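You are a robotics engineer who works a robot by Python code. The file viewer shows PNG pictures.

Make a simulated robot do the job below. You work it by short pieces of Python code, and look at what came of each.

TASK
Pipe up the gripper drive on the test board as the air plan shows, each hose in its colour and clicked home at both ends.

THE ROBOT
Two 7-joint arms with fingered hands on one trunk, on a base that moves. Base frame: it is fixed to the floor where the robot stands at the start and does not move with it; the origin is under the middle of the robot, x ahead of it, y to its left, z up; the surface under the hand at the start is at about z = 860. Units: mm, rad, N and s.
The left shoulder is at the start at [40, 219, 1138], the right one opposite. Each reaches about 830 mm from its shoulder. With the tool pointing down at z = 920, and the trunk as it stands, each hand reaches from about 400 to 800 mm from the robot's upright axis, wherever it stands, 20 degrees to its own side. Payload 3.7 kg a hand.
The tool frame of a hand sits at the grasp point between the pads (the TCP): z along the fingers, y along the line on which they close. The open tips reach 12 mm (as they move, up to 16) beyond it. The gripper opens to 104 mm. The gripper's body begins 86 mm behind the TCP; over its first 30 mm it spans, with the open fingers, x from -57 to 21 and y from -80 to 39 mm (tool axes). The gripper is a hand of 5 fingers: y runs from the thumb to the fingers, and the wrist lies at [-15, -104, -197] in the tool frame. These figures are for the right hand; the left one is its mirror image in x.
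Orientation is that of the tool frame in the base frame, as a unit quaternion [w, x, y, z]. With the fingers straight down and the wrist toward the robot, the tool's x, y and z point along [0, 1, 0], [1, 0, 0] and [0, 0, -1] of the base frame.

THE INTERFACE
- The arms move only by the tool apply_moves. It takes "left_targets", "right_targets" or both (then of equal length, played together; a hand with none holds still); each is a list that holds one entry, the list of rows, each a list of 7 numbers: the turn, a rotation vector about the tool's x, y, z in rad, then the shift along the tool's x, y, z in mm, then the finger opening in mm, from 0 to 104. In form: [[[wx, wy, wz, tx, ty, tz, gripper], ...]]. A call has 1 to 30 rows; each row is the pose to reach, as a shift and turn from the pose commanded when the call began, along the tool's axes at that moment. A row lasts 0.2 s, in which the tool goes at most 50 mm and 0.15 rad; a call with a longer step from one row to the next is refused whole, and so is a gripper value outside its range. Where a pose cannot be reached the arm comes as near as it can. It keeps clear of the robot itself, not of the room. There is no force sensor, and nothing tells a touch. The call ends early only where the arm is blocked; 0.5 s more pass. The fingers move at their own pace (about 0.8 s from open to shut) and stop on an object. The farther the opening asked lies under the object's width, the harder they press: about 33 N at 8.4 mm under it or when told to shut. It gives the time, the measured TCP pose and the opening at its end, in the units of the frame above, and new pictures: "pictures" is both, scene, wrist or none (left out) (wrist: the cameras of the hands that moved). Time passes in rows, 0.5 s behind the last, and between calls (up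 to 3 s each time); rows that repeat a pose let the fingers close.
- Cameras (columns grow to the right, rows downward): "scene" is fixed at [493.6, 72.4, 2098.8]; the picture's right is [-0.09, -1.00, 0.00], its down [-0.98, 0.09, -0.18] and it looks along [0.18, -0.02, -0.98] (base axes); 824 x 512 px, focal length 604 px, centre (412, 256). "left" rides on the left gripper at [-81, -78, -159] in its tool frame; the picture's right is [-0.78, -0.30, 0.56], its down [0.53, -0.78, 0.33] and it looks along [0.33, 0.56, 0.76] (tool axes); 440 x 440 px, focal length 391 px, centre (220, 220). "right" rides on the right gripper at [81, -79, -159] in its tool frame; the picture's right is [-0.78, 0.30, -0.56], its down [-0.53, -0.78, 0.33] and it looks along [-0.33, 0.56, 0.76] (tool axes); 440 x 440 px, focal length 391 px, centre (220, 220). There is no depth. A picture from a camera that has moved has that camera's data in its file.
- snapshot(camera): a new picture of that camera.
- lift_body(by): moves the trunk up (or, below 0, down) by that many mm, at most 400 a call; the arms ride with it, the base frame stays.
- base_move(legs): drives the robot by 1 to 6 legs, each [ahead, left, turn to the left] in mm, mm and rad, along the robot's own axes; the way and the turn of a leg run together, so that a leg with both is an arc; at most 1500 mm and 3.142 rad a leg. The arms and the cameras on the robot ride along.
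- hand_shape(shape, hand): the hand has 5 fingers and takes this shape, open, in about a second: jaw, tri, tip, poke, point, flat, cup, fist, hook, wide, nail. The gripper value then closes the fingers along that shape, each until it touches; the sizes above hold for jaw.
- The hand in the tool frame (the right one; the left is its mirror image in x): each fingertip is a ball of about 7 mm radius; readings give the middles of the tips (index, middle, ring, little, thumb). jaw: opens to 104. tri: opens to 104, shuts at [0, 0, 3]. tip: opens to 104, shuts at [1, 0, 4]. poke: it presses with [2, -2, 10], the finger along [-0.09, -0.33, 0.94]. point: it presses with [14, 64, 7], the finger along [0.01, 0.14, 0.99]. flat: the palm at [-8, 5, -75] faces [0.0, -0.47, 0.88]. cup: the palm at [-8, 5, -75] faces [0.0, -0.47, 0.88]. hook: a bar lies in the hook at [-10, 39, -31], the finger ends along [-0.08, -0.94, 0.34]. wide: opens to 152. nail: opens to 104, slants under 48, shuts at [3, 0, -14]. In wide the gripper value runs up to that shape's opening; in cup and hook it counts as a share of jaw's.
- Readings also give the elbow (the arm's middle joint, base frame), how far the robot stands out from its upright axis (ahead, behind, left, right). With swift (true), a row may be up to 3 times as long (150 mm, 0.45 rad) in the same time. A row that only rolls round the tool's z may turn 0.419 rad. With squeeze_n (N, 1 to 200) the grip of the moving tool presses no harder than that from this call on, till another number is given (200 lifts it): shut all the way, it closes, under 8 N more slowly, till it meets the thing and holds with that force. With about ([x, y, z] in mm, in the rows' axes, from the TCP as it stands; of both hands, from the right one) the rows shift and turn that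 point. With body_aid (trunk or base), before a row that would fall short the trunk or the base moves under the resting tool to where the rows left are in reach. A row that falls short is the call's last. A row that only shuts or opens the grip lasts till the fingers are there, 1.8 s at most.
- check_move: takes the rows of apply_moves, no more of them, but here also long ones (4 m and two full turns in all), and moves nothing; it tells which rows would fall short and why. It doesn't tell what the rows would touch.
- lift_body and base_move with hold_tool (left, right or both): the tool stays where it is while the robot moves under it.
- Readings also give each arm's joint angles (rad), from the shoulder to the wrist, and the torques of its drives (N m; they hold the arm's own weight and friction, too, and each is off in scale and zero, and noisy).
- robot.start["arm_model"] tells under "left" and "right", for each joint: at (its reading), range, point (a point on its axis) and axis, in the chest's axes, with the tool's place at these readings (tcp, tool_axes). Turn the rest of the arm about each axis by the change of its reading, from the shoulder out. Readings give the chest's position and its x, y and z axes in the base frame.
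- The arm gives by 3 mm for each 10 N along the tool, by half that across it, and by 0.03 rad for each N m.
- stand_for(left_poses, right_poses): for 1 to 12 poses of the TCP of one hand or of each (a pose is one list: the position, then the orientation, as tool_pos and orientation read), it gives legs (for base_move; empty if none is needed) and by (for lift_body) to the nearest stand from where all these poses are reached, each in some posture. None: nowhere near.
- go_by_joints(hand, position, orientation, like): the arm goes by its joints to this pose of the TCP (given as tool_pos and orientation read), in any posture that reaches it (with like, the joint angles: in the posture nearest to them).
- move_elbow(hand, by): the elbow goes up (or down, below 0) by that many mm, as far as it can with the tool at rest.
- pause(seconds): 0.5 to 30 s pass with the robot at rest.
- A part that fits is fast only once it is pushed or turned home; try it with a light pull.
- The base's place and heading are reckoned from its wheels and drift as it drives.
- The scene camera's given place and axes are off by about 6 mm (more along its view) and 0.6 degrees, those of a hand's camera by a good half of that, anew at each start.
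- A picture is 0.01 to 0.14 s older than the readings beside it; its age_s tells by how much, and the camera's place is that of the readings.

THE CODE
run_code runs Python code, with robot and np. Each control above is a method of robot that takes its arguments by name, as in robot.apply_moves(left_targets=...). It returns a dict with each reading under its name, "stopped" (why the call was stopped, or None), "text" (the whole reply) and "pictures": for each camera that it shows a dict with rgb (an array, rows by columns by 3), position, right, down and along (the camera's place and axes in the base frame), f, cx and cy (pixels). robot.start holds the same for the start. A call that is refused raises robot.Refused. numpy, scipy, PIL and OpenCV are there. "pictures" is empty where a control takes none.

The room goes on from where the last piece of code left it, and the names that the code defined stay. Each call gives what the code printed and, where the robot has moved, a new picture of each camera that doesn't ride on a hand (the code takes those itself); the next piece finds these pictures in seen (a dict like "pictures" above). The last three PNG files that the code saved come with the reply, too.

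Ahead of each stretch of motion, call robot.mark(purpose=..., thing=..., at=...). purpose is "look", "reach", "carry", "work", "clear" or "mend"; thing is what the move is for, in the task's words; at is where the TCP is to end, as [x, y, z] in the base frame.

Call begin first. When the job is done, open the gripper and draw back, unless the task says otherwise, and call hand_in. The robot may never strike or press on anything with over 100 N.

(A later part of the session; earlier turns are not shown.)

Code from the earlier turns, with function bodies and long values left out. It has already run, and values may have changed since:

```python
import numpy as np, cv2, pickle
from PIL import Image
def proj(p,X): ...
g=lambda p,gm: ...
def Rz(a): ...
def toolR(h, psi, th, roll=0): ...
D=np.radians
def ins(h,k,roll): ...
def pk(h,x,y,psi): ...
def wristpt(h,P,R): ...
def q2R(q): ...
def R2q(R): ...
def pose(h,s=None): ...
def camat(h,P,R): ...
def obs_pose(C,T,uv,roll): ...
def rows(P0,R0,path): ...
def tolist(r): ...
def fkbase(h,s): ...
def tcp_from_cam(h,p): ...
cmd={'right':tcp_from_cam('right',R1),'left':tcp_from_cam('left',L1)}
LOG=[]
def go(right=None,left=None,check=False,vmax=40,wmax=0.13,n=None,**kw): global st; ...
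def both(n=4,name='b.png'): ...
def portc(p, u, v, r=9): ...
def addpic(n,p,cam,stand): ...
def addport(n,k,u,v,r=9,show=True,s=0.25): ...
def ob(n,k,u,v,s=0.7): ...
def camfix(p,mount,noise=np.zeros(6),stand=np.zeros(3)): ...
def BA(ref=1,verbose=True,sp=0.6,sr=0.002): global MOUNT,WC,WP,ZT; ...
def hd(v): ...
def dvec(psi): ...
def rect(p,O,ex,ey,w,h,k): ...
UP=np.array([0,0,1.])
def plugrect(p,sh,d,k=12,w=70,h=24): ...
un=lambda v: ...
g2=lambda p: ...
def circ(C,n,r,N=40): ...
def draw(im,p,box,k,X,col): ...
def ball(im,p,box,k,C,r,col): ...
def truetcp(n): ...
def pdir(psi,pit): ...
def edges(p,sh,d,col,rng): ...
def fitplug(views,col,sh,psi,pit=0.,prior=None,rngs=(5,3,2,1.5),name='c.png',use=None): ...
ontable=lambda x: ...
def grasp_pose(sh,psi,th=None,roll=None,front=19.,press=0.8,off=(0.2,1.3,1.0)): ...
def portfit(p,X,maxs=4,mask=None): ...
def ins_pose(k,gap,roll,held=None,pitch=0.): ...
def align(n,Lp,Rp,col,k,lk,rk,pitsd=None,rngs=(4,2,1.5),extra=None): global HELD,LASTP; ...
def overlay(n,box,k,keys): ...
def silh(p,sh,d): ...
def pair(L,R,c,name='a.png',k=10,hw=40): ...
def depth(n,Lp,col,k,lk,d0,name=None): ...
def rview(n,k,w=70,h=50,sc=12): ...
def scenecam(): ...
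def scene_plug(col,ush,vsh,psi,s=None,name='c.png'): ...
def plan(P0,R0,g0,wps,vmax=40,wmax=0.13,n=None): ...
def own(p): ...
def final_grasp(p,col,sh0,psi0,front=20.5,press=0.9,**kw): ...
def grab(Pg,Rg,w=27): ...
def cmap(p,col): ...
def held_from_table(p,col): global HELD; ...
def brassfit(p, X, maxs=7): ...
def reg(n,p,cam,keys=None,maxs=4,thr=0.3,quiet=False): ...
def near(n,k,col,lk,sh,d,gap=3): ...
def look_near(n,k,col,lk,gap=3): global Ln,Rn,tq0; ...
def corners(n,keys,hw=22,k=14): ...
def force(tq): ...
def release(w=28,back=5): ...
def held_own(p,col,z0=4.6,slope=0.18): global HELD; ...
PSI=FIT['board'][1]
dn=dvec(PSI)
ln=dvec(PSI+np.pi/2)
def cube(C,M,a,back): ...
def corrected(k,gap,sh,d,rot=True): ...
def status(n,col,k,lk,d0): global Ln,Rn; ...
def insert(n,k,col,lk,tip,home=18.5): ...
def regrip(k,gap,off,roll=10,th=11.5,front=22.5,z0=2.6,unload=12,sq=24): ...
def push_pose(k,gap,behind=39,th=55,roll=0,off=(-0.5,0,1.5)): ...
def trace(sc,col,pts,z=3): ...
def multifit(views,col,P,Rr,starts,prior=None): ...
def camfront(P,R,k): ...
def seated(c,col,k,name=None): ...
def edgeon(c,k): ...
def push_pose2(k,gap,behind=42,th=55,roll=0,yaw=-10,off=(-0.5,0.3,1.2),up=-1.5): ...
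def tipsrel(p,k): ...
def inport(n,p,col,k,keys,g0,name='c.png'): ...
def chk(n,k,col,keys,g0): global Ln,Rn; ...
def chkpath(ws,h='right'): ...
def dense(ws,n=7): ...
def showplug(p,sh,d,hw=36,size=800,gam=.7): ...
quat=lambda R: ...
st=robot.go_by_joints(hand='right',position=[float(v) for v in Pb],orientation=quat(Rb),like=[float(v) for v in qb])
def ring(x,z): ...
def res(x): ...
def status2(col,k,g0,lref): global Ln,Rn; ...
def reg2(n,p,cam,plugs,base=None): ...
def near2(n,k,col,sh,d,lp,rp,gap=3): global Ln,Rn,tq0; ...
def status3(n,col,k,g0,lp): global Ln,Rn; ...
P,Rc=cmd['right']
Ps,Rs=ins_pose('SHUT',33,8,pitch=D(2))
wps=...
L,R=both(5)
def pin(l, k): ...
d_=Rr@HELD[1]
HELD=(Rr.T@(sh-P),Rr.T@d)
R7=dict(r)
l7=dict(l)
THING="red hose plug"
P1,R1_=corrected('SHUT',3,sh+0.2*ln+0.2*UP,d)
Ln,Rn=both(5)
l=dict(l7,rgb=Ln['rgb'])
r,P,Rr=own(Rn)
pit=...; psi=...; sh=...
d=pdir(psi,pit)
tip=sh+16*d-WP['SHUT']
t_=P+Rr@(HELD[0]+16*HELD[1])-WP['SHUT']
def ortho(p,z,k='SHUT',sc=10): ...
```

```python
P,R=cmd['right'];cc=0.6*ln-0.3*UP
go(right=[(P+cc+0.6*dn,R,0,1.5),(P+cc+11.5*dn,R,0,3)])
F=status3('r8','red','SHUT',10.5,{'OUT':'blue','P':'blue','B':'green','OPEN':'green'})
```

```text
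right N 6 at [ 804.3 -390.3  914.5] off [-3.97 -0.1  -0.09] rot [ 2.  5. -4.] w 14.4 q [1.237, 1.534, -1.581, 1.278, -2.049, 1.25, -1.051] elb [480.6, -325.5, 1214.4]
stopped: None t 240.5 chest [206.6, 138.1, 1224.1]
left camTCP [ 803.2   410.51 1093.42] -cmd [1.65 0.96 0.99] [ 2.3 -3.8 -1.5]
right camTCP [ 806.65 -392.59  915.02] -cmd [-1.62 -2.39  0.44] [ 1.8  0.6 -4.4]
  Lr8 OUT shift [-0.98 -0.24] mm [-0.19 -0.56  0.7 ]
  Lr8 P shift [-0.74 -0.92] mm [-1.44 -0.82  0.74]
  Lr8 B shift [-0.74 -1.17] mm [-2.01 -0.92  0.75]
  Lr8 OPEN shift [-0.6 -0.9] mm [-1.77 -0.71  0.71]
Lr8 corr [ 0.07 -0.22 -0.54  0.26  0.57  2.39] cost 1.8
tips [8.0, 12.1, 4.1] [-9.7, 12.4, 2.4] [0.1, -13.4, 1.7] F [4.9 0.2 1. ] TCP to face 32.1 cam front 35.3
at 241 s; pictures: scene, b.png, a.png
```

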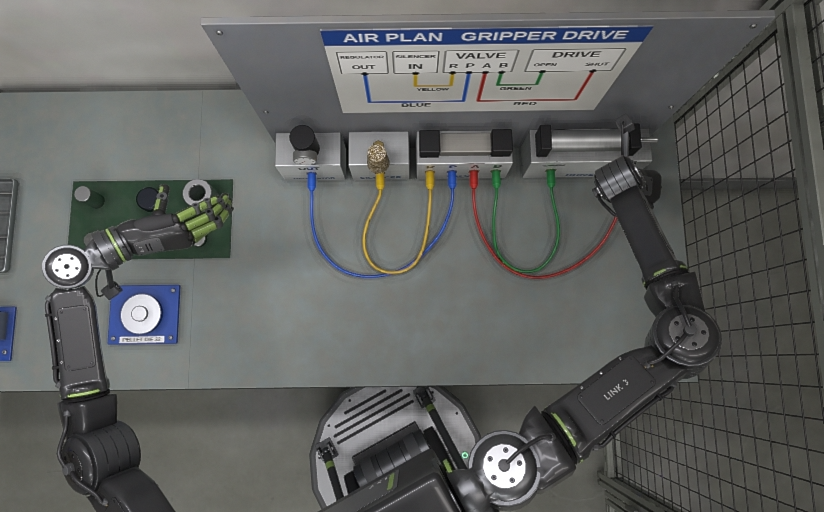

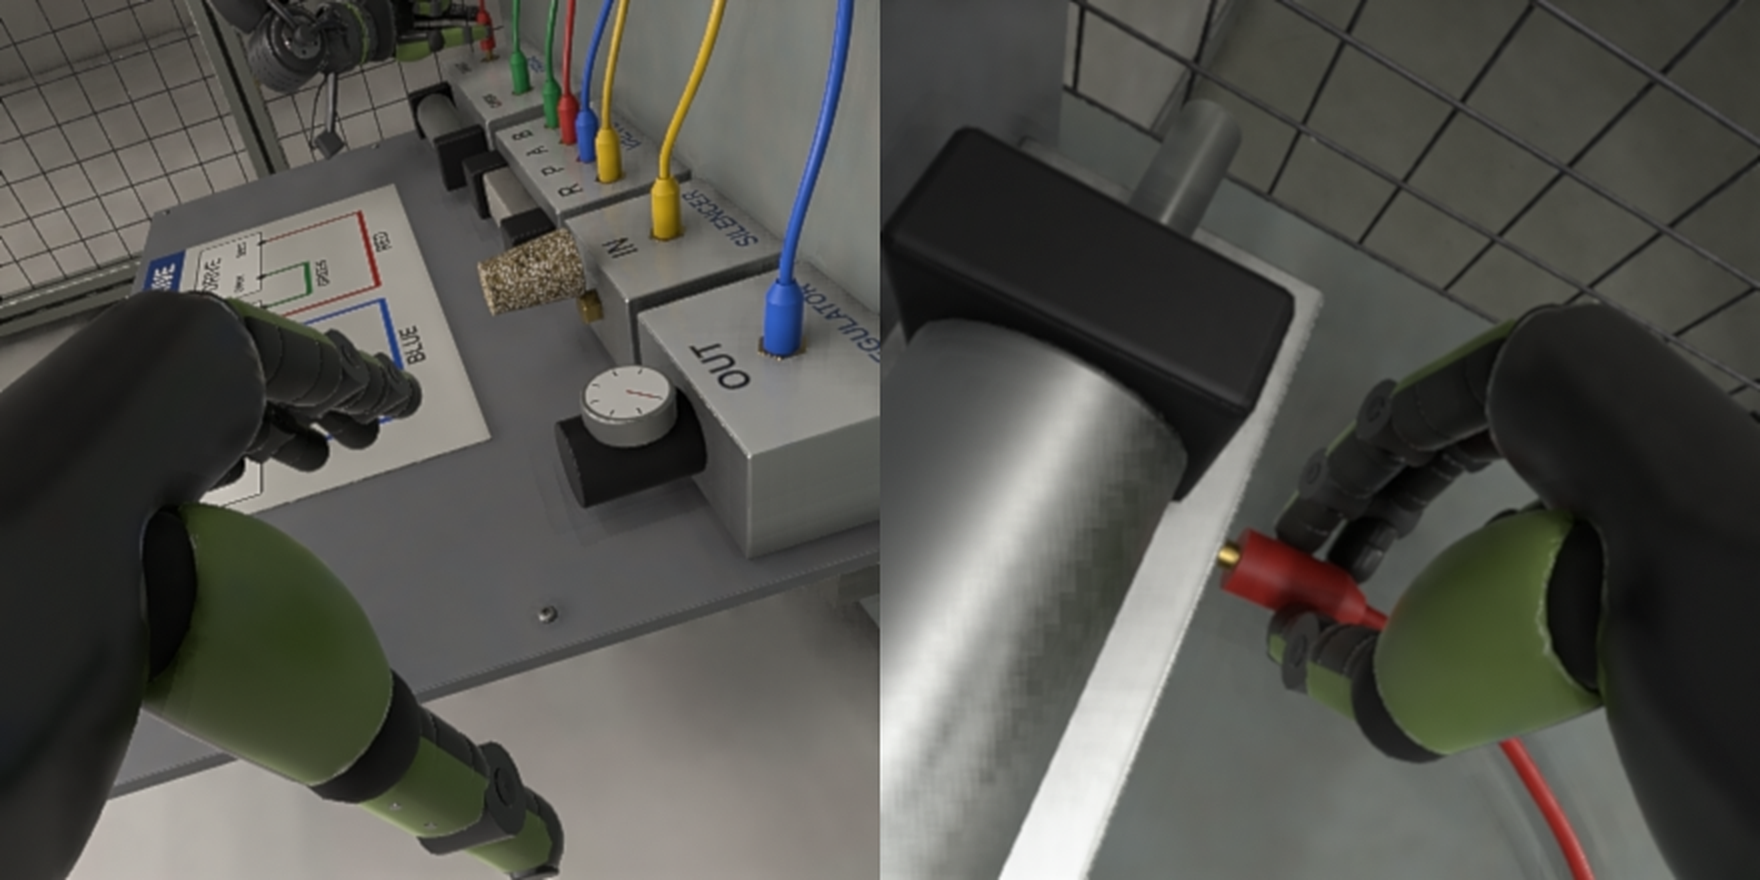

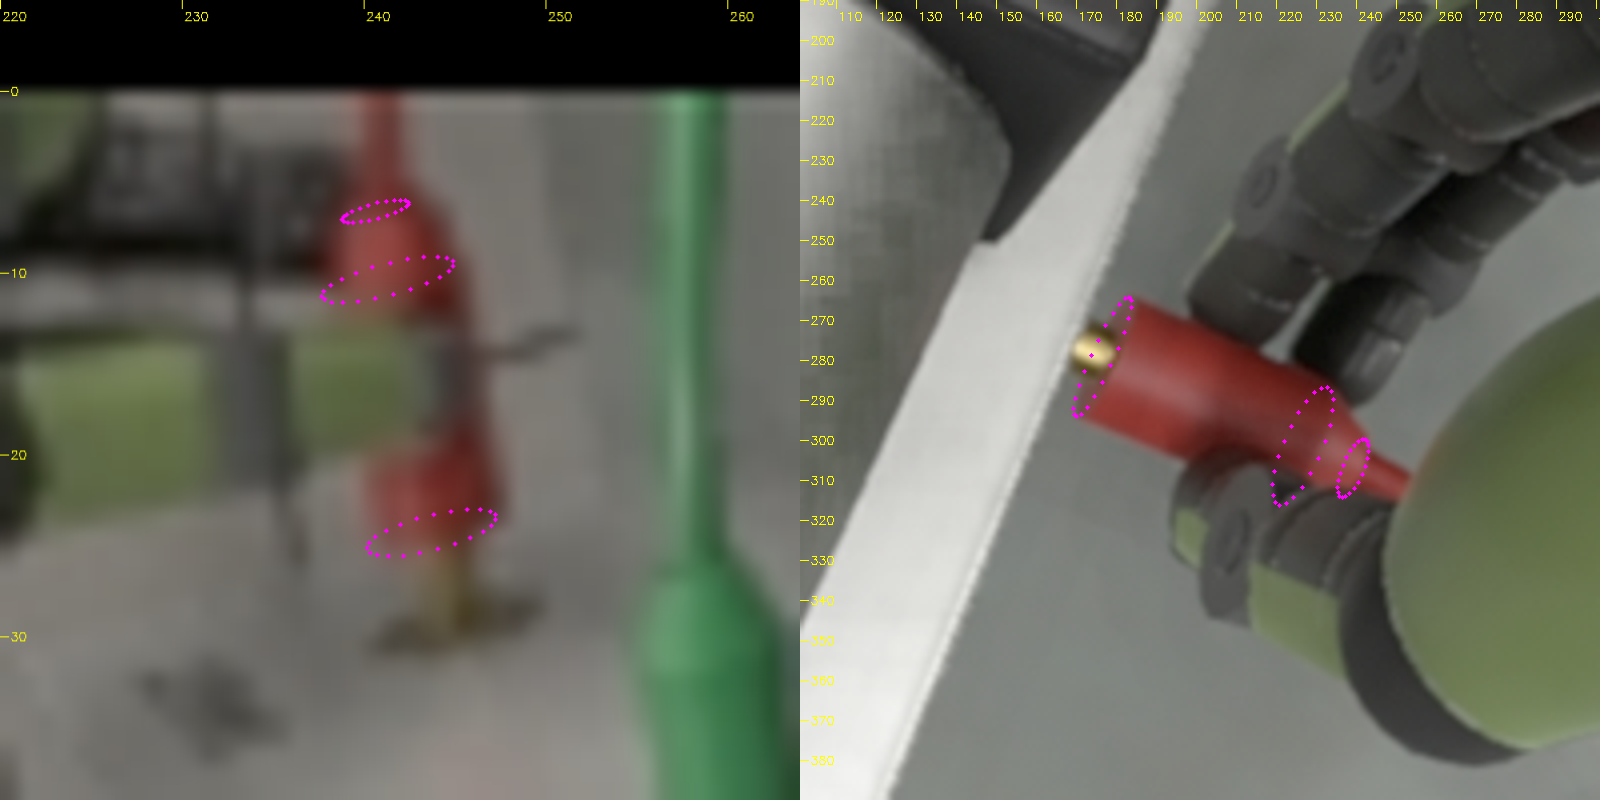

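```python
P,R=cmd['right'];R3=Rz(D(-4))@R
print(P, THING if 'THING' in globals() else None)
robot.mark(purpose="work",thing="red hose plug into SHUT",at=[float(x) for x in (P+18.5*dn+1.3*UP+0.3*ln)])
go(right=[(P+1.5*dn+0.3*UP,R,0,1.5),(P+18.5*dn+1.3*UP+0.3*ln,R3,0,3)],squeeze_n=20,wmax=0.04)
status3('r9','red','SHUT',0,{'OUT':'blue','P':'blue','B':'green','OPEN':'green'})
```

```text
[ 808.27 -390.2   914.59] red hose plug
right N 9 at [ 818.7 -394.6  917.6] off [-8.03 -3.21  1.71] rot [-3.  7. -2.] w 10.4 q [1.246, 1.459, -1.564, 1.162, -2.039, 1.292, -1.047] elb [497.1, -310.5, 1204.0]
stopped: None t 242.8 chest [205.0, 139.4, 1223.6]
left camTCP [ 802.72  411.25 1094.5 ] -cmd [1.16 1.71 2.08] [ 2.4 -6.6  1. ]
right camTCP [ 819.67 -394.55  917.33] -cmd [-7.06 -3.17  1.45] [-3.4  5.5 -1.6]
  Lr9 OUT shift [-0.87  1.31] mm [1.03 0.28 1.01]
  Lr9 P shift [-0.08  0.28] mm [0.35 0.09 0.21]
  Lr9 B shift [-0.85  0.5 ] mm [ 0.47 -0.22  1.54]
  Lr9 OPEN shift [-0.51  0.68] mm [0.93 0.03 1.21]
Lr9 corr [-0.5  -0.34 -0.54  0.48  1.02  0.06] cost 2.5
tips [8.0, 8.4, 2.1] [-8.8, 13.4, 3.7] [-7.1, -12.1, 2.1] F [16.1 -0.  -4.3] TCP to face 18.2 cam front 53.5
at 243 s; pictures: scene, b.png, a.png
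```

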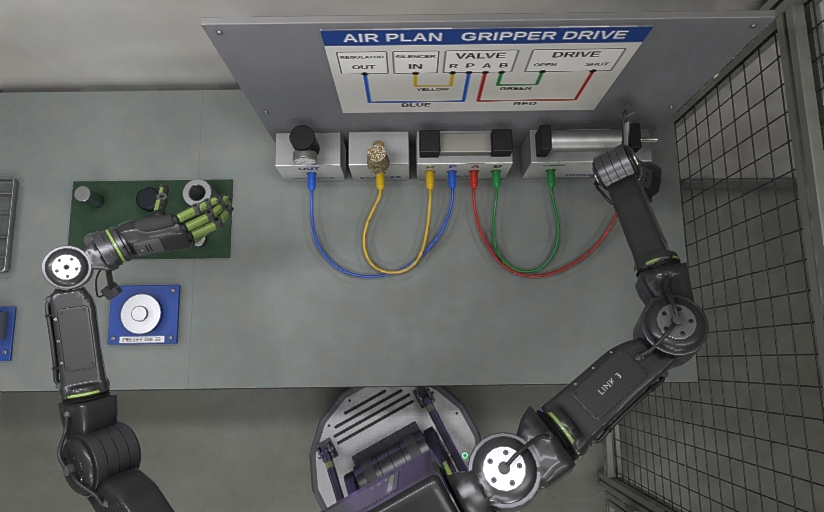

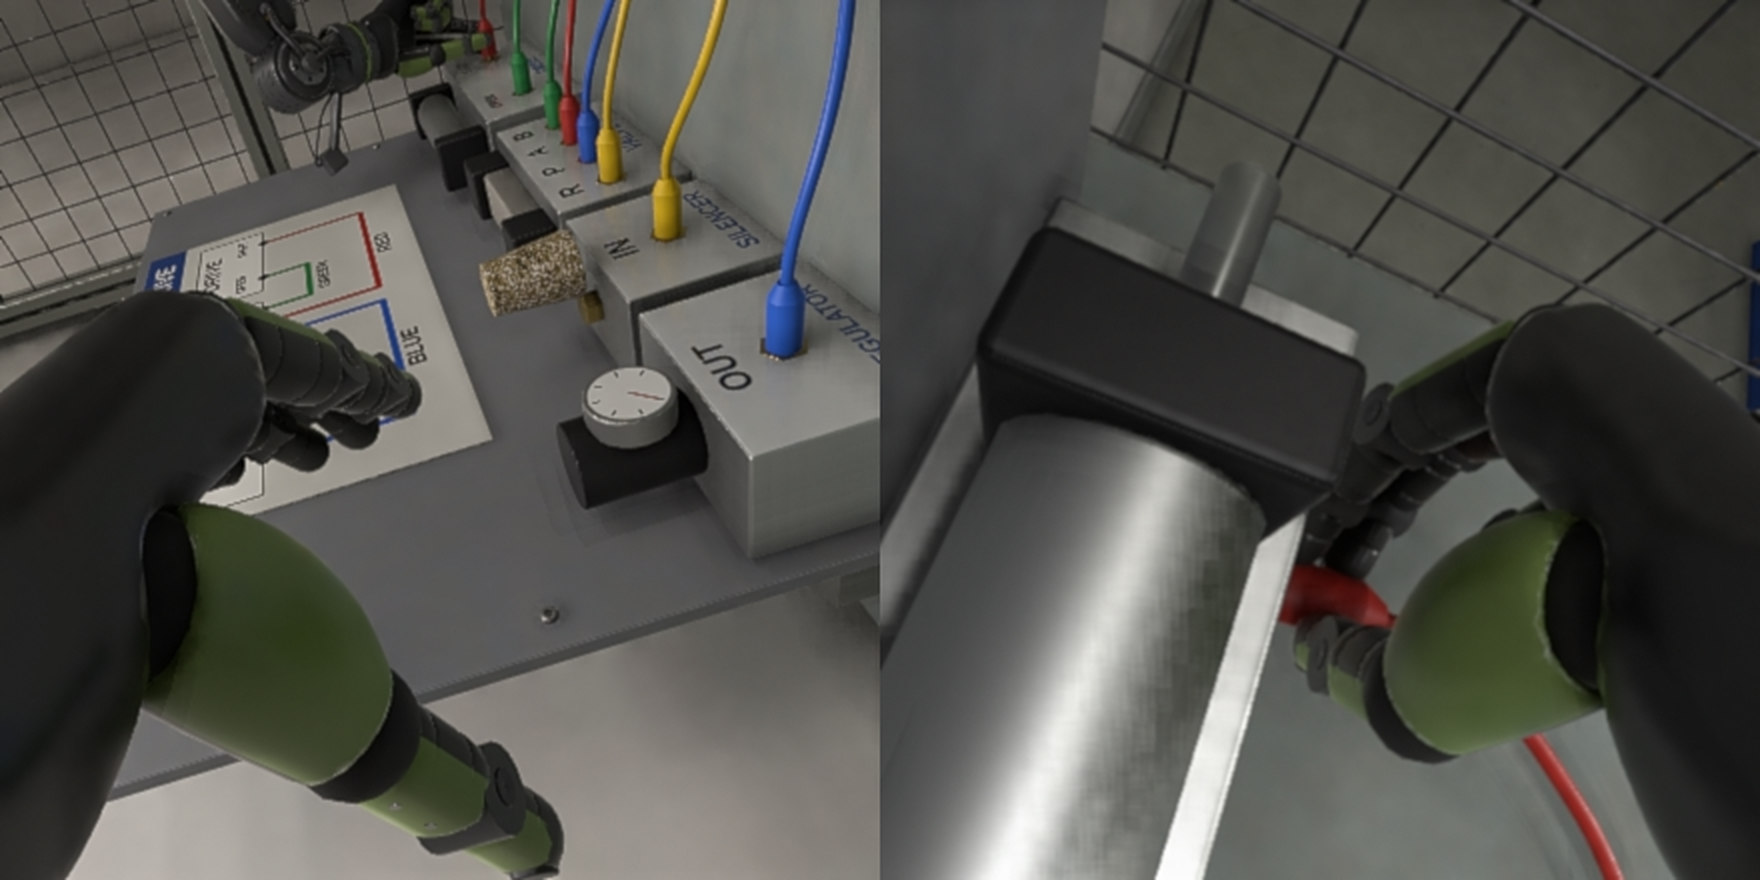

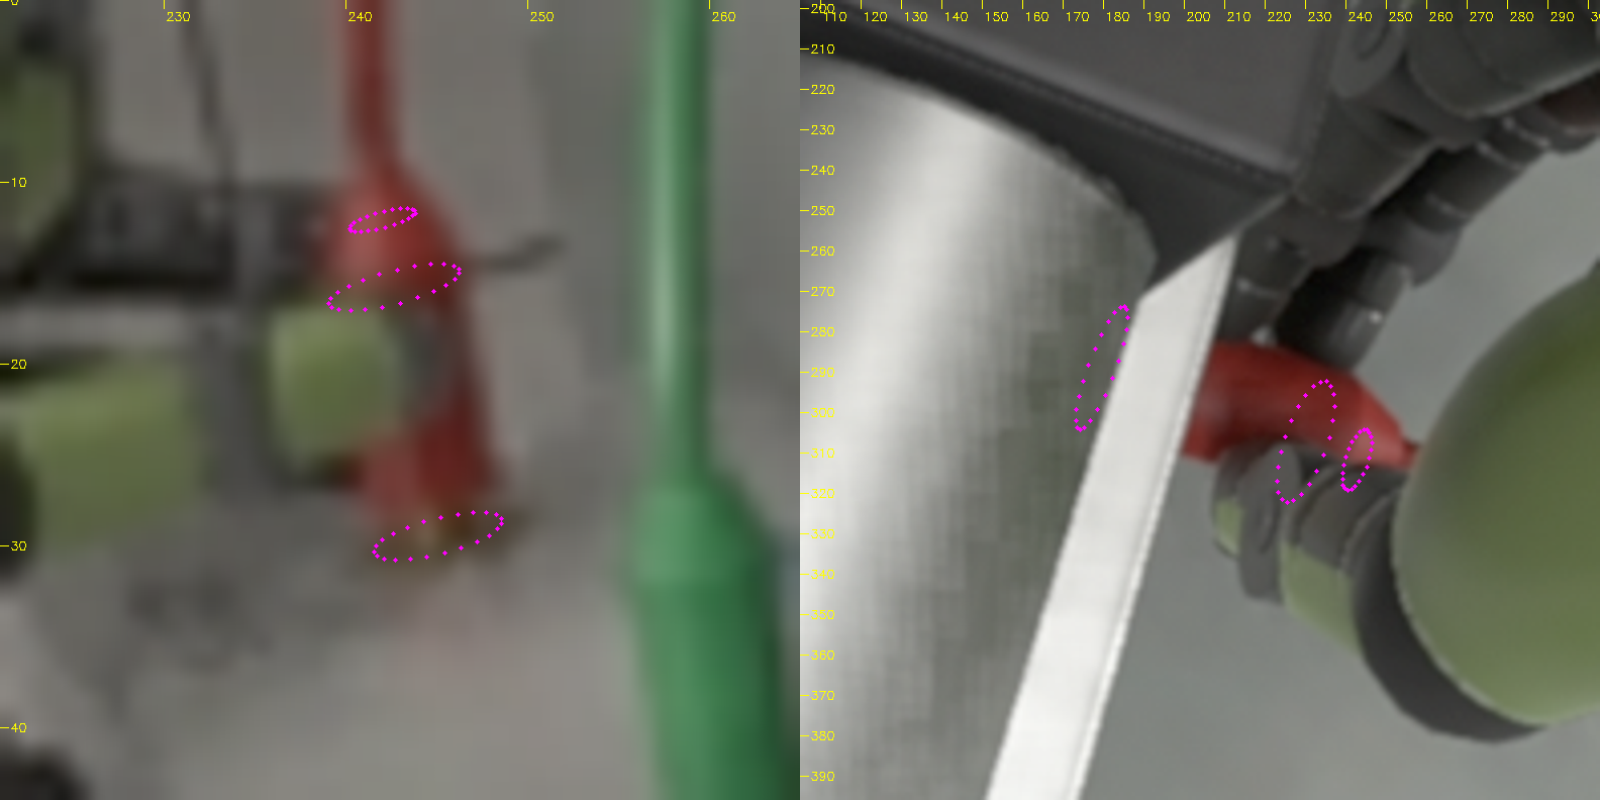

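```python
P,R=cmd['right']
tgt=P+4.0*dn+2.4*UP
print(camfront(tgt,R,'SHUT'))
robot.mark(purpose="work",thing="red hose plug into SHUT",at=[float(x) for x in tgt])
go(right=[(P+1.0*dn+2.0*UP,R,0,2),(tgt,R,0,2)],squeeze_n=24,wmax=0.04)
status3('r10','red','SHUT',0,{'OUT':'blue','P':'blue','B':'green','OPEN':'green'})
```

```text
63.47267822407273
right N 5 at [ 822.7 -394.1  920.5] off [-8.02 -2.39  2.21] rot [-4. 10. -6.] w 8.0 q [1.253, 1.447, -1.557, 1.14, -2.042, 1.302, -1.059] elb [505.2, -311.5, 1203.0]
stopped: None t 244.2 chest [204.5, 139.8, 1223.6]
left camTCP [ 802.26  411.79 1094.67] -cmd [0.7  2.25 2.24] [ 2.1 -6.9  1.3]
right camTCP [ 823.61 -394.51  921.68] -cmd [-7.12 -2.81  3.4 ] [-3.7  6.1 -4.9]
  Lr10 OUT shift [-0.99  1.36] mm [1.07 0.25 1.12]
  Lr10 P shift [-0.15  0.23] mm [0.27 0.03 0.28]
  Lr10 B shift [-0.85  0.51] mm [ 0.47 -0.22  1.55]
  Lr10 OPEN shift [-0.51  0.72] mm [0.99 0.04 1.24]
Lr10 corr [-0.52 -0.31 -0.62  0.41  1.14  0.11] cost 2.7
tips [9.1, 5.9, 2.1] [-12.1, 13.2, 4.2] [-6.0, -10.0, 1.5] F [17.1 -1.  -3.2] TCP to face 14.3 cam front 57.9
at 244 s; pictures: scene, b.png, a.png
```

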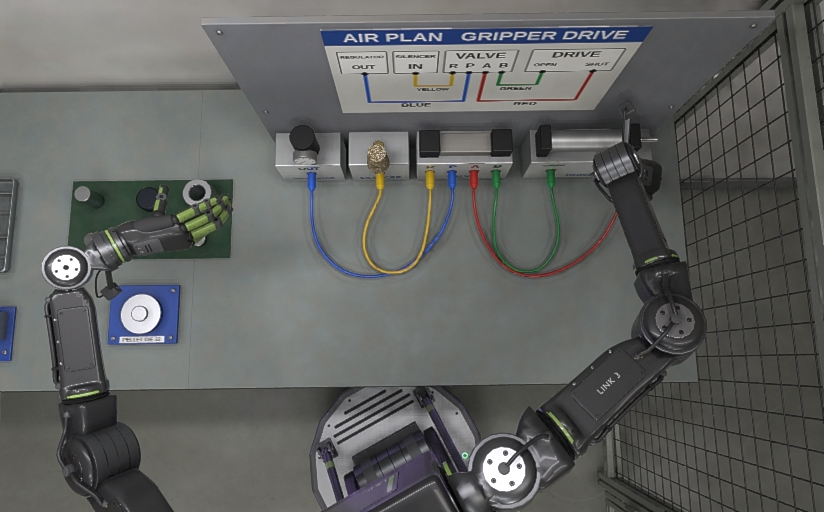

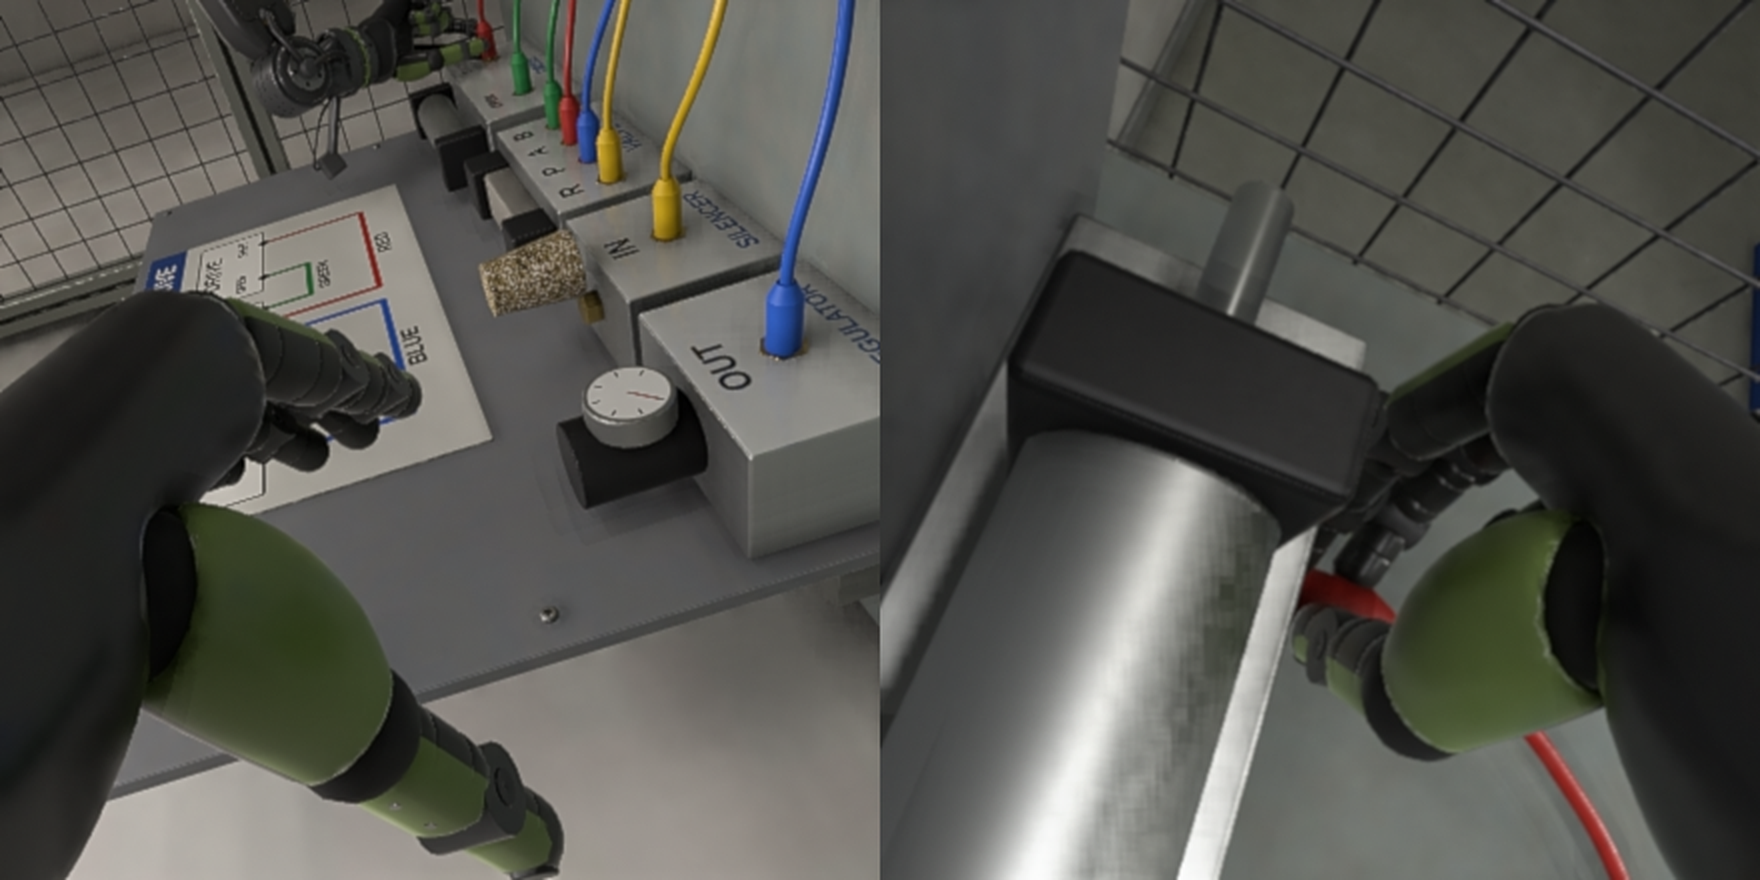

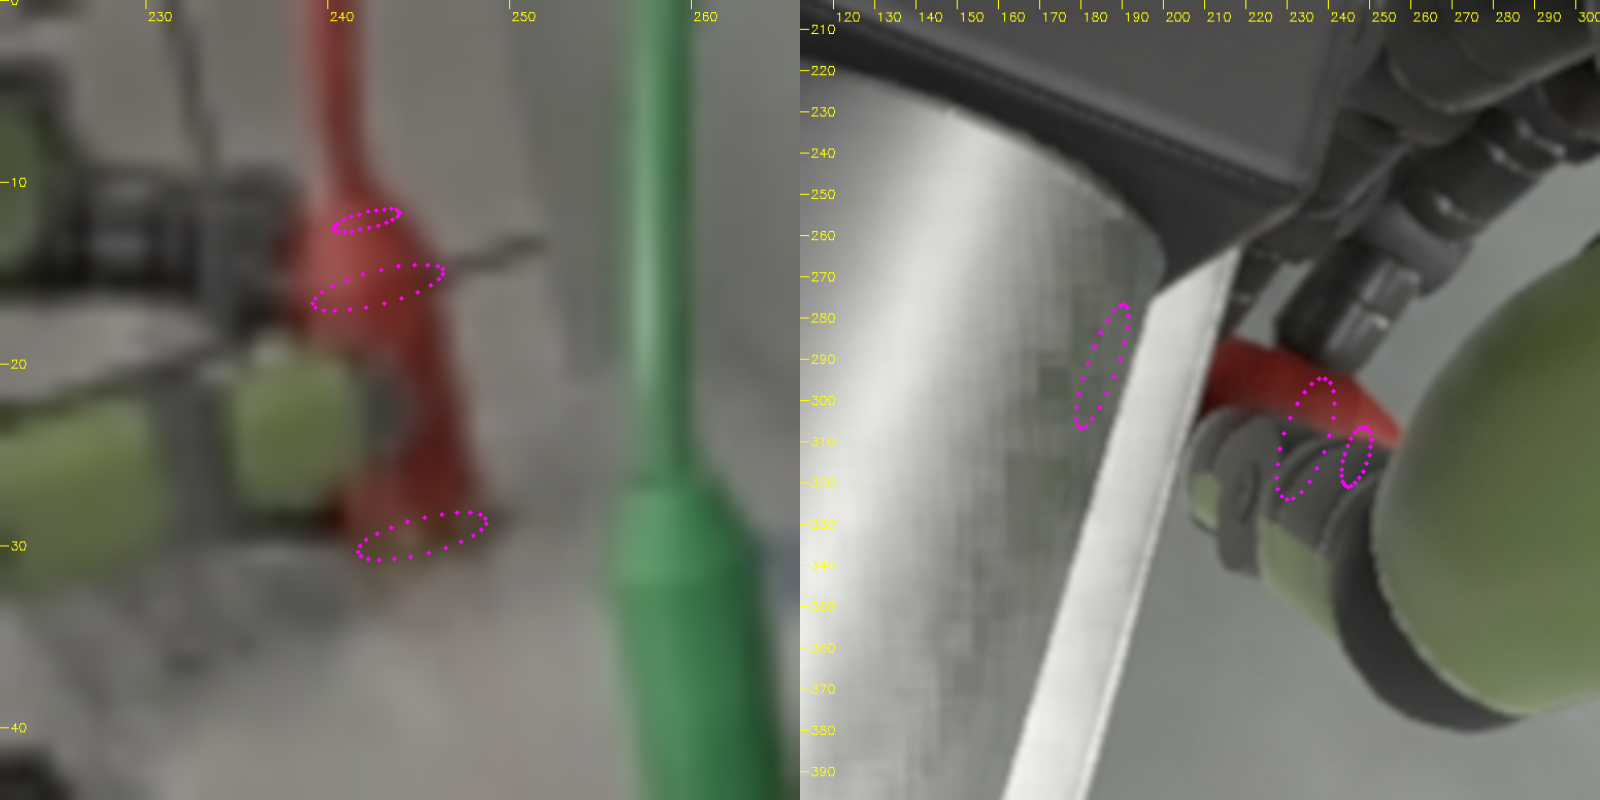

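```python
import inspect
P,R=cmd['right']
print(tipsrel(Rn,'SHUT')[1])
Pu=P-8*dn-2*UP
for th,yaw,roll in [(55,-10,5),(55,-6,5),(50,-10,5),(55,-10,10),(55,-3,8),(60,-10,5)]:
    Pp,Rp=push_pose2('SHUT',3,th=th,yaw=yaw,roll=roll)
    print(th,yaw,roll,Pp,end=' ')
    chkpath(dense([(Pu,R),(Pp,Rp),(Pp+22*dn+4*UP,Rp)],n=7))
# history of earlier tail pushes
for i,(c,s) in enumerate(LOG):
    Pc,Rc=c['right']
    th=np.degrees(np.arcsin(np.clip(Rc[:,2]@dn,-1,1)))
    if th>40: print(i,round(s['clock']),Pc,round(th),s.get('right_width'),s.get('right_joint angles'))
```

```text
tips (gap,left,up) [[5.6, -10.2, 8.3], [26.5, -14.4, 1.0], [18.7, 7.3, 8.0]]
[ 823.15 -394.31  921.09]
55 -10 5 [ 790.4  -388.05  910.57] every row is in reach
55 -6 5 [ 790.36 -388.26  910.57] every row is in reach
50 -10 5 [ 790.53 -388.11  910.83] every row is in reach
55 -10 10 [ 790.36 -388.18  910.56] every row is in reach
55 -3 8 [ 790.33 -388.49  910.56] right hand would fall short: row 14, 15, 16, 17, 18, 19, 20, 21 (row 14: joint 5 at its end (1 is at the shoulder); short by 3.0 mm and 0.052 rad; another posture of the arm reaches the last pose; with body_aid the robot looks for a place from which the rows are in reach)
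60 -10 5 [ 790.29 -388.    910.31] every row is in reach
43 93 [ 795.44 -248.33  939.89] 55 58.6 [1.833, 1.66, -2.162, 2.142, -2.847, 1.599, -0.087]
44 97 [ 802.91 -248.93  911.89] 55 26.4 [1.77, 1.604, -2.206, 2.077, -2.869, 1.548, 0.012]
45 98 [ 802.91 -248.93  910.69] 55 13.1 [1.768, 1.6, -2.208, 2.077, -2.869, 1.548, 0.016]
46 100 [ 802.91 -248.93  910.69] 55 6.8 [1.768, 1.602, -2.208, 2.079, -2.869, 1.55, 0.016]
47 102 [ 816.87 -250.06  909.39] 55 4.0 [1.765, 1.58, -2.201, 2.042, -2.85, 1.538, 0.012]
48 103 [ 822.89 -250.04  916.39] 55 3.8 [1.772, 1.574, -2.185, 2.032, -2.831, 1.534, -0.014]
49 105 [ 797.97 -248.03  910.89] 55 2.1 [1.73, 1.602, -2.178, 2.086, -2.88, 1.552, 0.028]
60 134 [ 807.19 -136.38  911.57] 55 22.1 [1.154, 1.206, -1.499, 2.019, -2.702, 1.969, 0.225]
61 136 [ 808.11 -137.46  909.57] 55 15.4 [1.222, 1.213, -1.569, 2.023, -2.676, 1.958, 0.237]
62 137 [ 808.11 -137.46  909.57] 55 5.3 [1.223, 1.213, -1.569, 2.023, -2.676, 1.958, 0.237]
63 140 [ 830.08 -138.73  913.57] 55 4.0 [1.237, 1.192, -1.559, 1.96, -2.663, 1.934, 0.19]
64 142 [ 808.15 -136.96  910.57] 55 0.5 [1.216, 1.211, -1.56, 2.021, -2.679, 1.958, 0.234]
65 143 [ 802.17 -136.48  910.57] 55 0.1 [1.213, 1.215, -1.56, 2.035, -2.683, 1.965, 0.244]
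66 144 [ 805.16 -136.72  910.57] 55 27.4 [1.215, 1.211, -1.559, 2.032, -2.676, 1.97, 0.237]
84 191 [826.2   99.49 911.06] 55 20.4 [1.513, 0.37, -2.149, 1.468, -2.173, 1.789, 0.703]
85 192 [823.34 101.33 911.36] 55 13.4 [1.513, 0.365, -2.145, 1.473, -2.169, 1.798, 0.71]
86 194 [823.34 101.33 911.36] 55 6.1 [1.513, 0.365, -2.145, 1.473, -2.169, 1.796, 0.71]
87 196 [848.28  99.62 914.06] 55 3.8 [1.515, 0.36, -2.142, 1.41, -2.159, 1.765, 0.648]
88 199 [845.75  99.32 919.06] 55 3.3 [1.524, 0.363, -2.14, 1.414, -2.161, 1.766, 0.642]
89 201 [820.83 101.33 913.06] 55 1.7 [1.517, 0.368, -2.143, 1.478, -2.176, 1.803, 0.716]
90 202 [824.82 101.01 913.06] 55 29.9 [1.515, 0.368, -2.142, 1.471, -2.171, 1.798, 0.703]
at 244 s; pictures: scene
```

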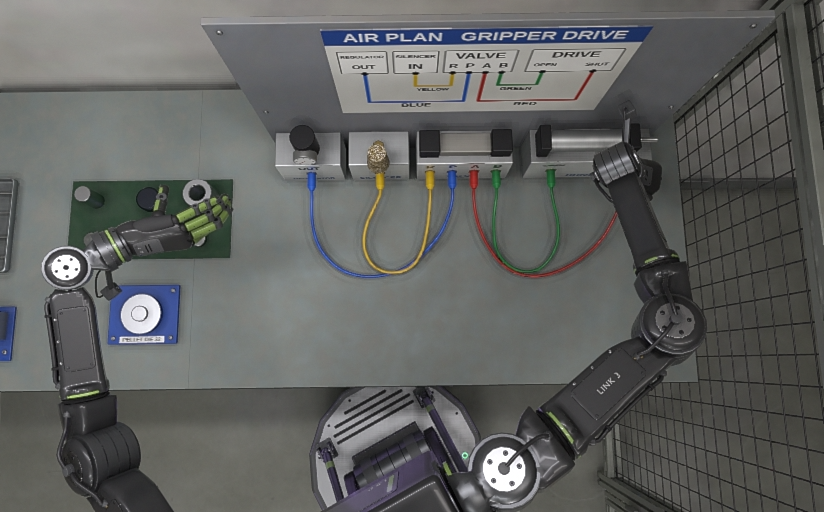

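```python
P,R=cmd['right']
Pp,Rp=push_pose2('SHUT',3,th=55,yaw=-9,roll=5)
Pu=P-9*dn-1*UP
robot.mark(purpose="mend",thing="red hose plug in SHUT (stuck short): grip its tail",at=[float(x) for x in Pp])
go(right=[(Pu,R,0,6),(Pu,R,26,None,1.3)],n=3)
go(right=[(Pp,Rp,19)],wmax=0.11)
Ln,Rn=both();tq0=np.array(st['right_joint torques'])
tipsrel(Rn,'SHUT')
c=own(Rn)[0]
l=reg2('Lr11',Ln,'left',{'OUT':'blue','P':'blue','B':'green','OPEN':'green'})
try: seated(c,'red','SHUT','c.png')
except Exception as e: print(e)
Image.fromarray(np.hstack([showplug(l,WP['SHUT'],pdir(PSI,D(1)),hw=50),showplug(c,WP['SHUT'],pdir(PSI,D(1)),hw=60)])).save('a.png')
```

```text
right N 3 at [ 821.1 -391.6  916.7] off [-0.65 -0.62 -0.59] rot [-2. -1. -2.] w 27.7 q [1.244, 1.471, -1.559, 1.189, -2.047, 1.292, -1.028] elb [496.6, -314.6, 1208.4]
stopped: None t 245.7 chest [209.7, 137.9, 1223.9]
right N 9 at [ 789.5 -386.7  911.2] off [-0.88  1.4   0.63] rot [ 0. -0.  0.] w 19.8 q [0.302, 1.649, -1.108, 1.716, -2.868, 1.121, 0.382] elb [457.0, -334.4, 1235.2]
stopped: None t 249.2 chest [207.0, 137.7, 1224.2]
left camTCP [ 804.36  410.27 1091.88] -cmd [ 2.81  0.72 -0.55] [ 0.9 -2.  -0.5]
right camTCP [ 791.26 -388.86  911.31] -cmd [ 0.88 -0.75  0.74] [ 2.9 -2.9  1.9]
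tips (gap,left,up) [[42.7, -17.9, 2.1], [52.2, -15.1, -11.5], [42.2, 17.5, -0.4]]
  Lr11 OUT shift [-0.06 -0.46] mm [-0.37 -0.26 -0.07]
  Lr11 P shift [-1.55 -0.54] mm [-1.14 -1.06  2.01]
  Lr11 B shift [-0.42 -0.86] mm [-1.42 -0.61  0.35]
  Lr11 OPEN shift [-0.4  -0.55] mm [-1.08 -0.45  0.5 ]
Lr11 corr [ 0.32 -0.43 -0.07  1.25 -0.31  1.26] cost 4.5
plug sh [ 839.35 -391.88  911.9 ] tip [ 855.28 -393.21  912.44] psi -4.8 pitch 2.0 sd [0.22 0.13 0.1 ] [0.64 1.13] n [36] bias [0.18 0.  ]
SHUT seated seen at fwd 1.66 left 0.25
at 249 s; pictures: scene, b.png, c.png, a.png
```

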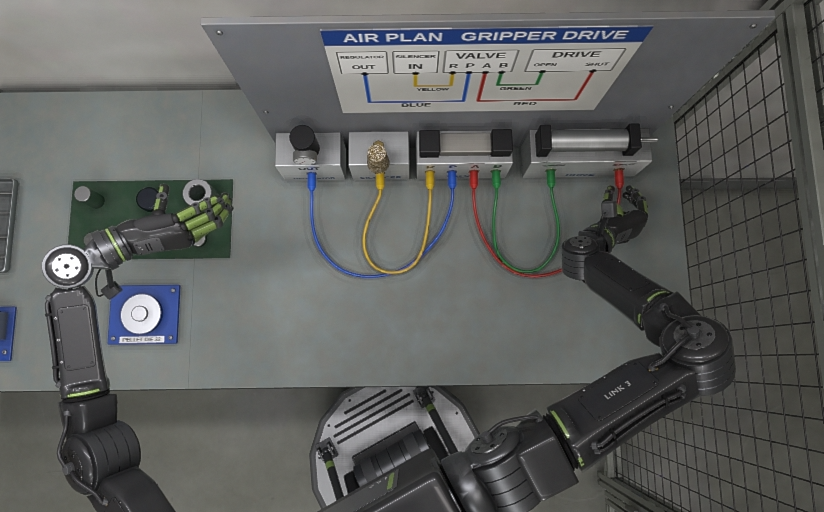

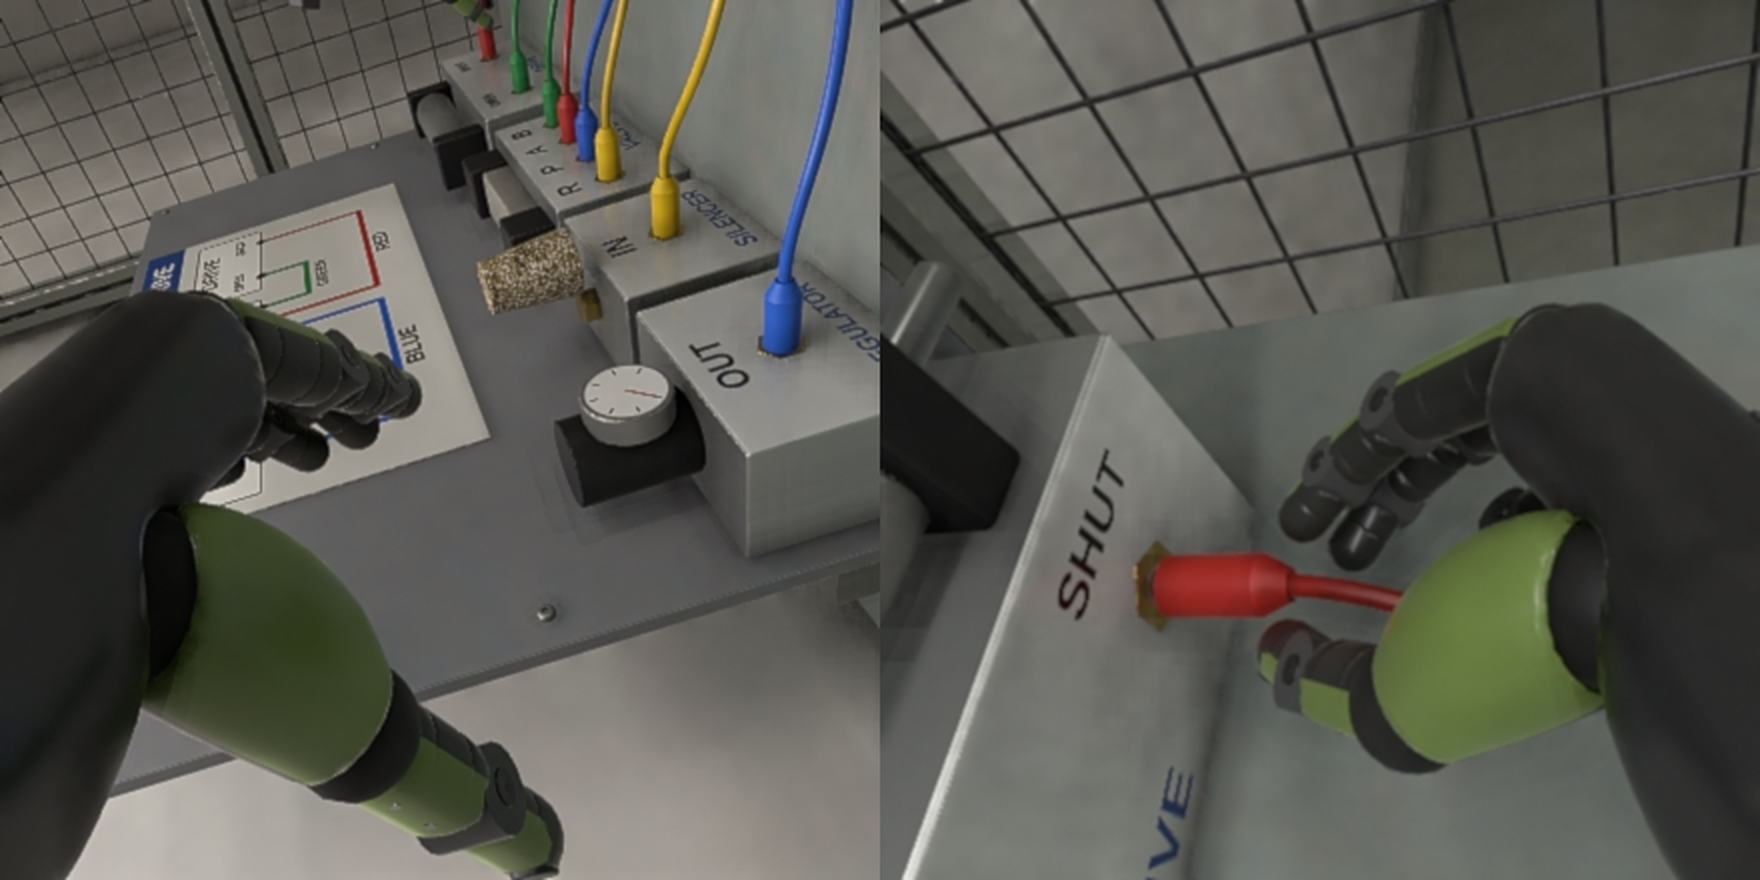

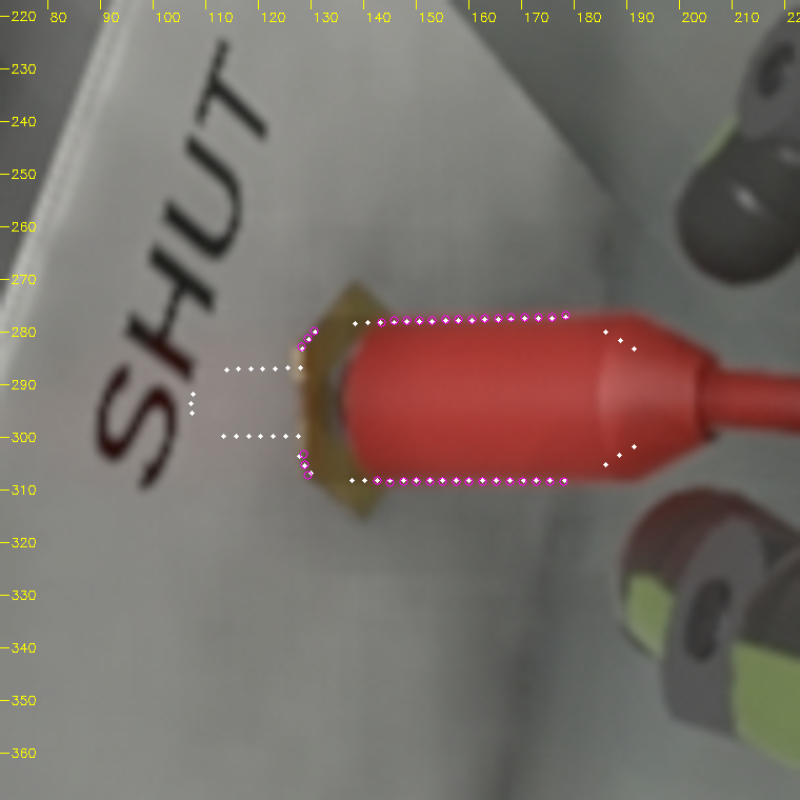

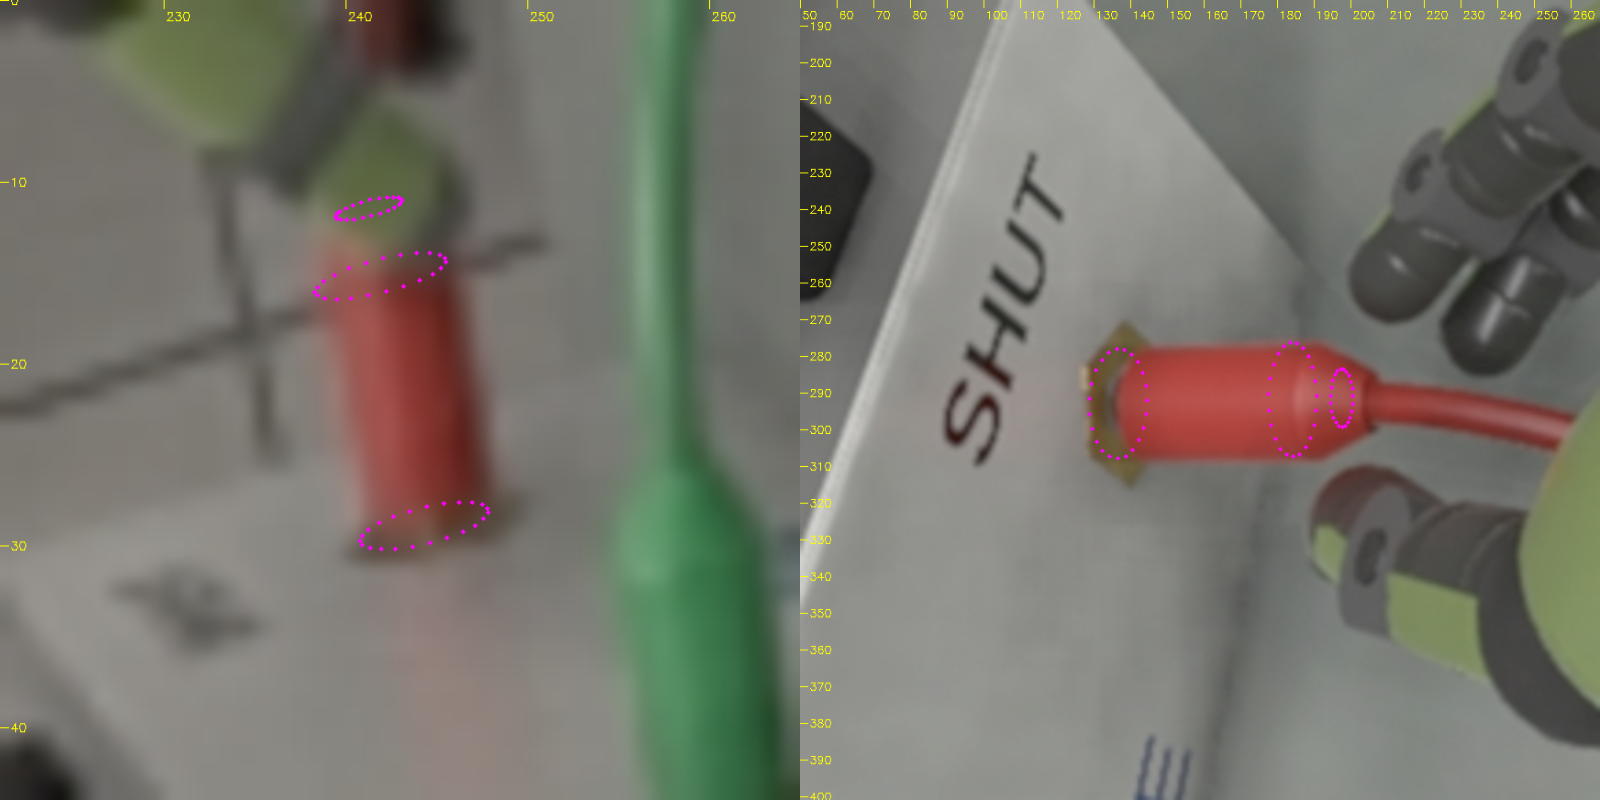

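```python
g=inport('r11',Rn,'red','SHUT',['SHUT'],4)
P,R=cmd['right']
P1=P-1.0*dn-0.9*UP
robot.mark(purpose="mend",thing="red hose plug in SHUT: grip its tail",at=[float(x) for x in P1])
go(right=[(P1,R,13),(P1,R,0,None,3)],squeeze_n=20)
tq0=np.array(st['right_joint torques'])
g,F=chk('r12','SHUT','red',['SHUT'],4)
tq0=np.array(st['right_joint torques'])
```

```text
r11 SHUT [140.66 292.99] q 0.68 shift [ 2.56 -1.47] 
r11 ports [] corr [0. 0. 0. 0. 0. 0.] cost 0.0
plug sh [ 833.47 -392.26  911.92] tip [ 849.41 -393.62  912.28] psi -4.9 pitch 1.3 sd [0.39 0.25 0.45] [0.98 2.15] n [47] bias [0.17 0.12]
GAP 4.2 left -0.6 up 0.1 yaw -0.3 pitch 1.3
right N 5 at [ 789.2 -387.2  909.3] off [-0.19  0.82 -0.37] rot [ 0. -0.  0.] w 7.4 q [0.093, 1.662, -0.922, 1.717, -2.862, 1.114, 0.41] elb [463.9, -335.2, 1239.8]
stopped: None t 251.1 chest [206.8, 138.0, 1224.1]
left camTCP [ 804.23  410.43 1091.98] -cmd [ 2.68  0.89 -0.44] [ 0.8 -2.  -0.7]
right camTCP [ 790.37 -389.07  911.55] -cmd [ 0.99 -1.05  1.88] [-0.  -1.3  1.5]
[7.7, 8.1, 2.0] [-8.0, 7.6, 2.8] [-0.3, -8.5, 1.5] F [0. 0. 0.]
tips (gap,left,up) [[43.4, -9.4, 3.1], [51.4, -6.4, -10.2], [45.7, 8.3, -1.7]]
  r12 SHUT [138.6  293.21] q 0.66 shift [ 1.85 -1.94] 
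r12 ports [] corr [0. 0. 0. 0. 0. 0.] cost 0.0
Traceback (most recent call last):
  File "code158", line 7, in <module>
    g,F=chk('r12','SHUT','red',['SHUT'],4)
        ~~~^^^^^^^^^^^^^^^^^^^^^^^^^^^^^^^
  File "code97", line 9, in chk
    tipsrel(Rn,k);return inport(n,Rn,col,k,keys,g0),F
                         ~~~~~~^^^^^^^^^^^^^^^^^^^^
  File "code96", line 10, in inport
    sh,psi,pit=fitplug([r],col,WP[k]-g0*dn,PSI,0.,prior=lambda x:[((x[:3]-WP[k])@ln)/.4,(x[2]-WP[k][2])/.4,x[4]/.08],rngs=(6,3,2,1.5),name=name)
               ~~~~~~~^^^^^^^^^^^^^^^^^^^^^^^^^^^^^^^^^^^^^^^^^^^^^^^^^^^^^^^^^^^^^^^^^^^^^^^^^^^^^^^^^^^^^^^^^^^^^^^^^^^^^^^^^^^^^^^^^^^^^^^^^^
  File "code24", line 48, in fitplug
    im=zoom(g(p,.8),box,k)
            ~^^^^^^
TypeError: 'numpy.float64' object is not callable
at 251 s; pictures: scene, c.png, b.png
```

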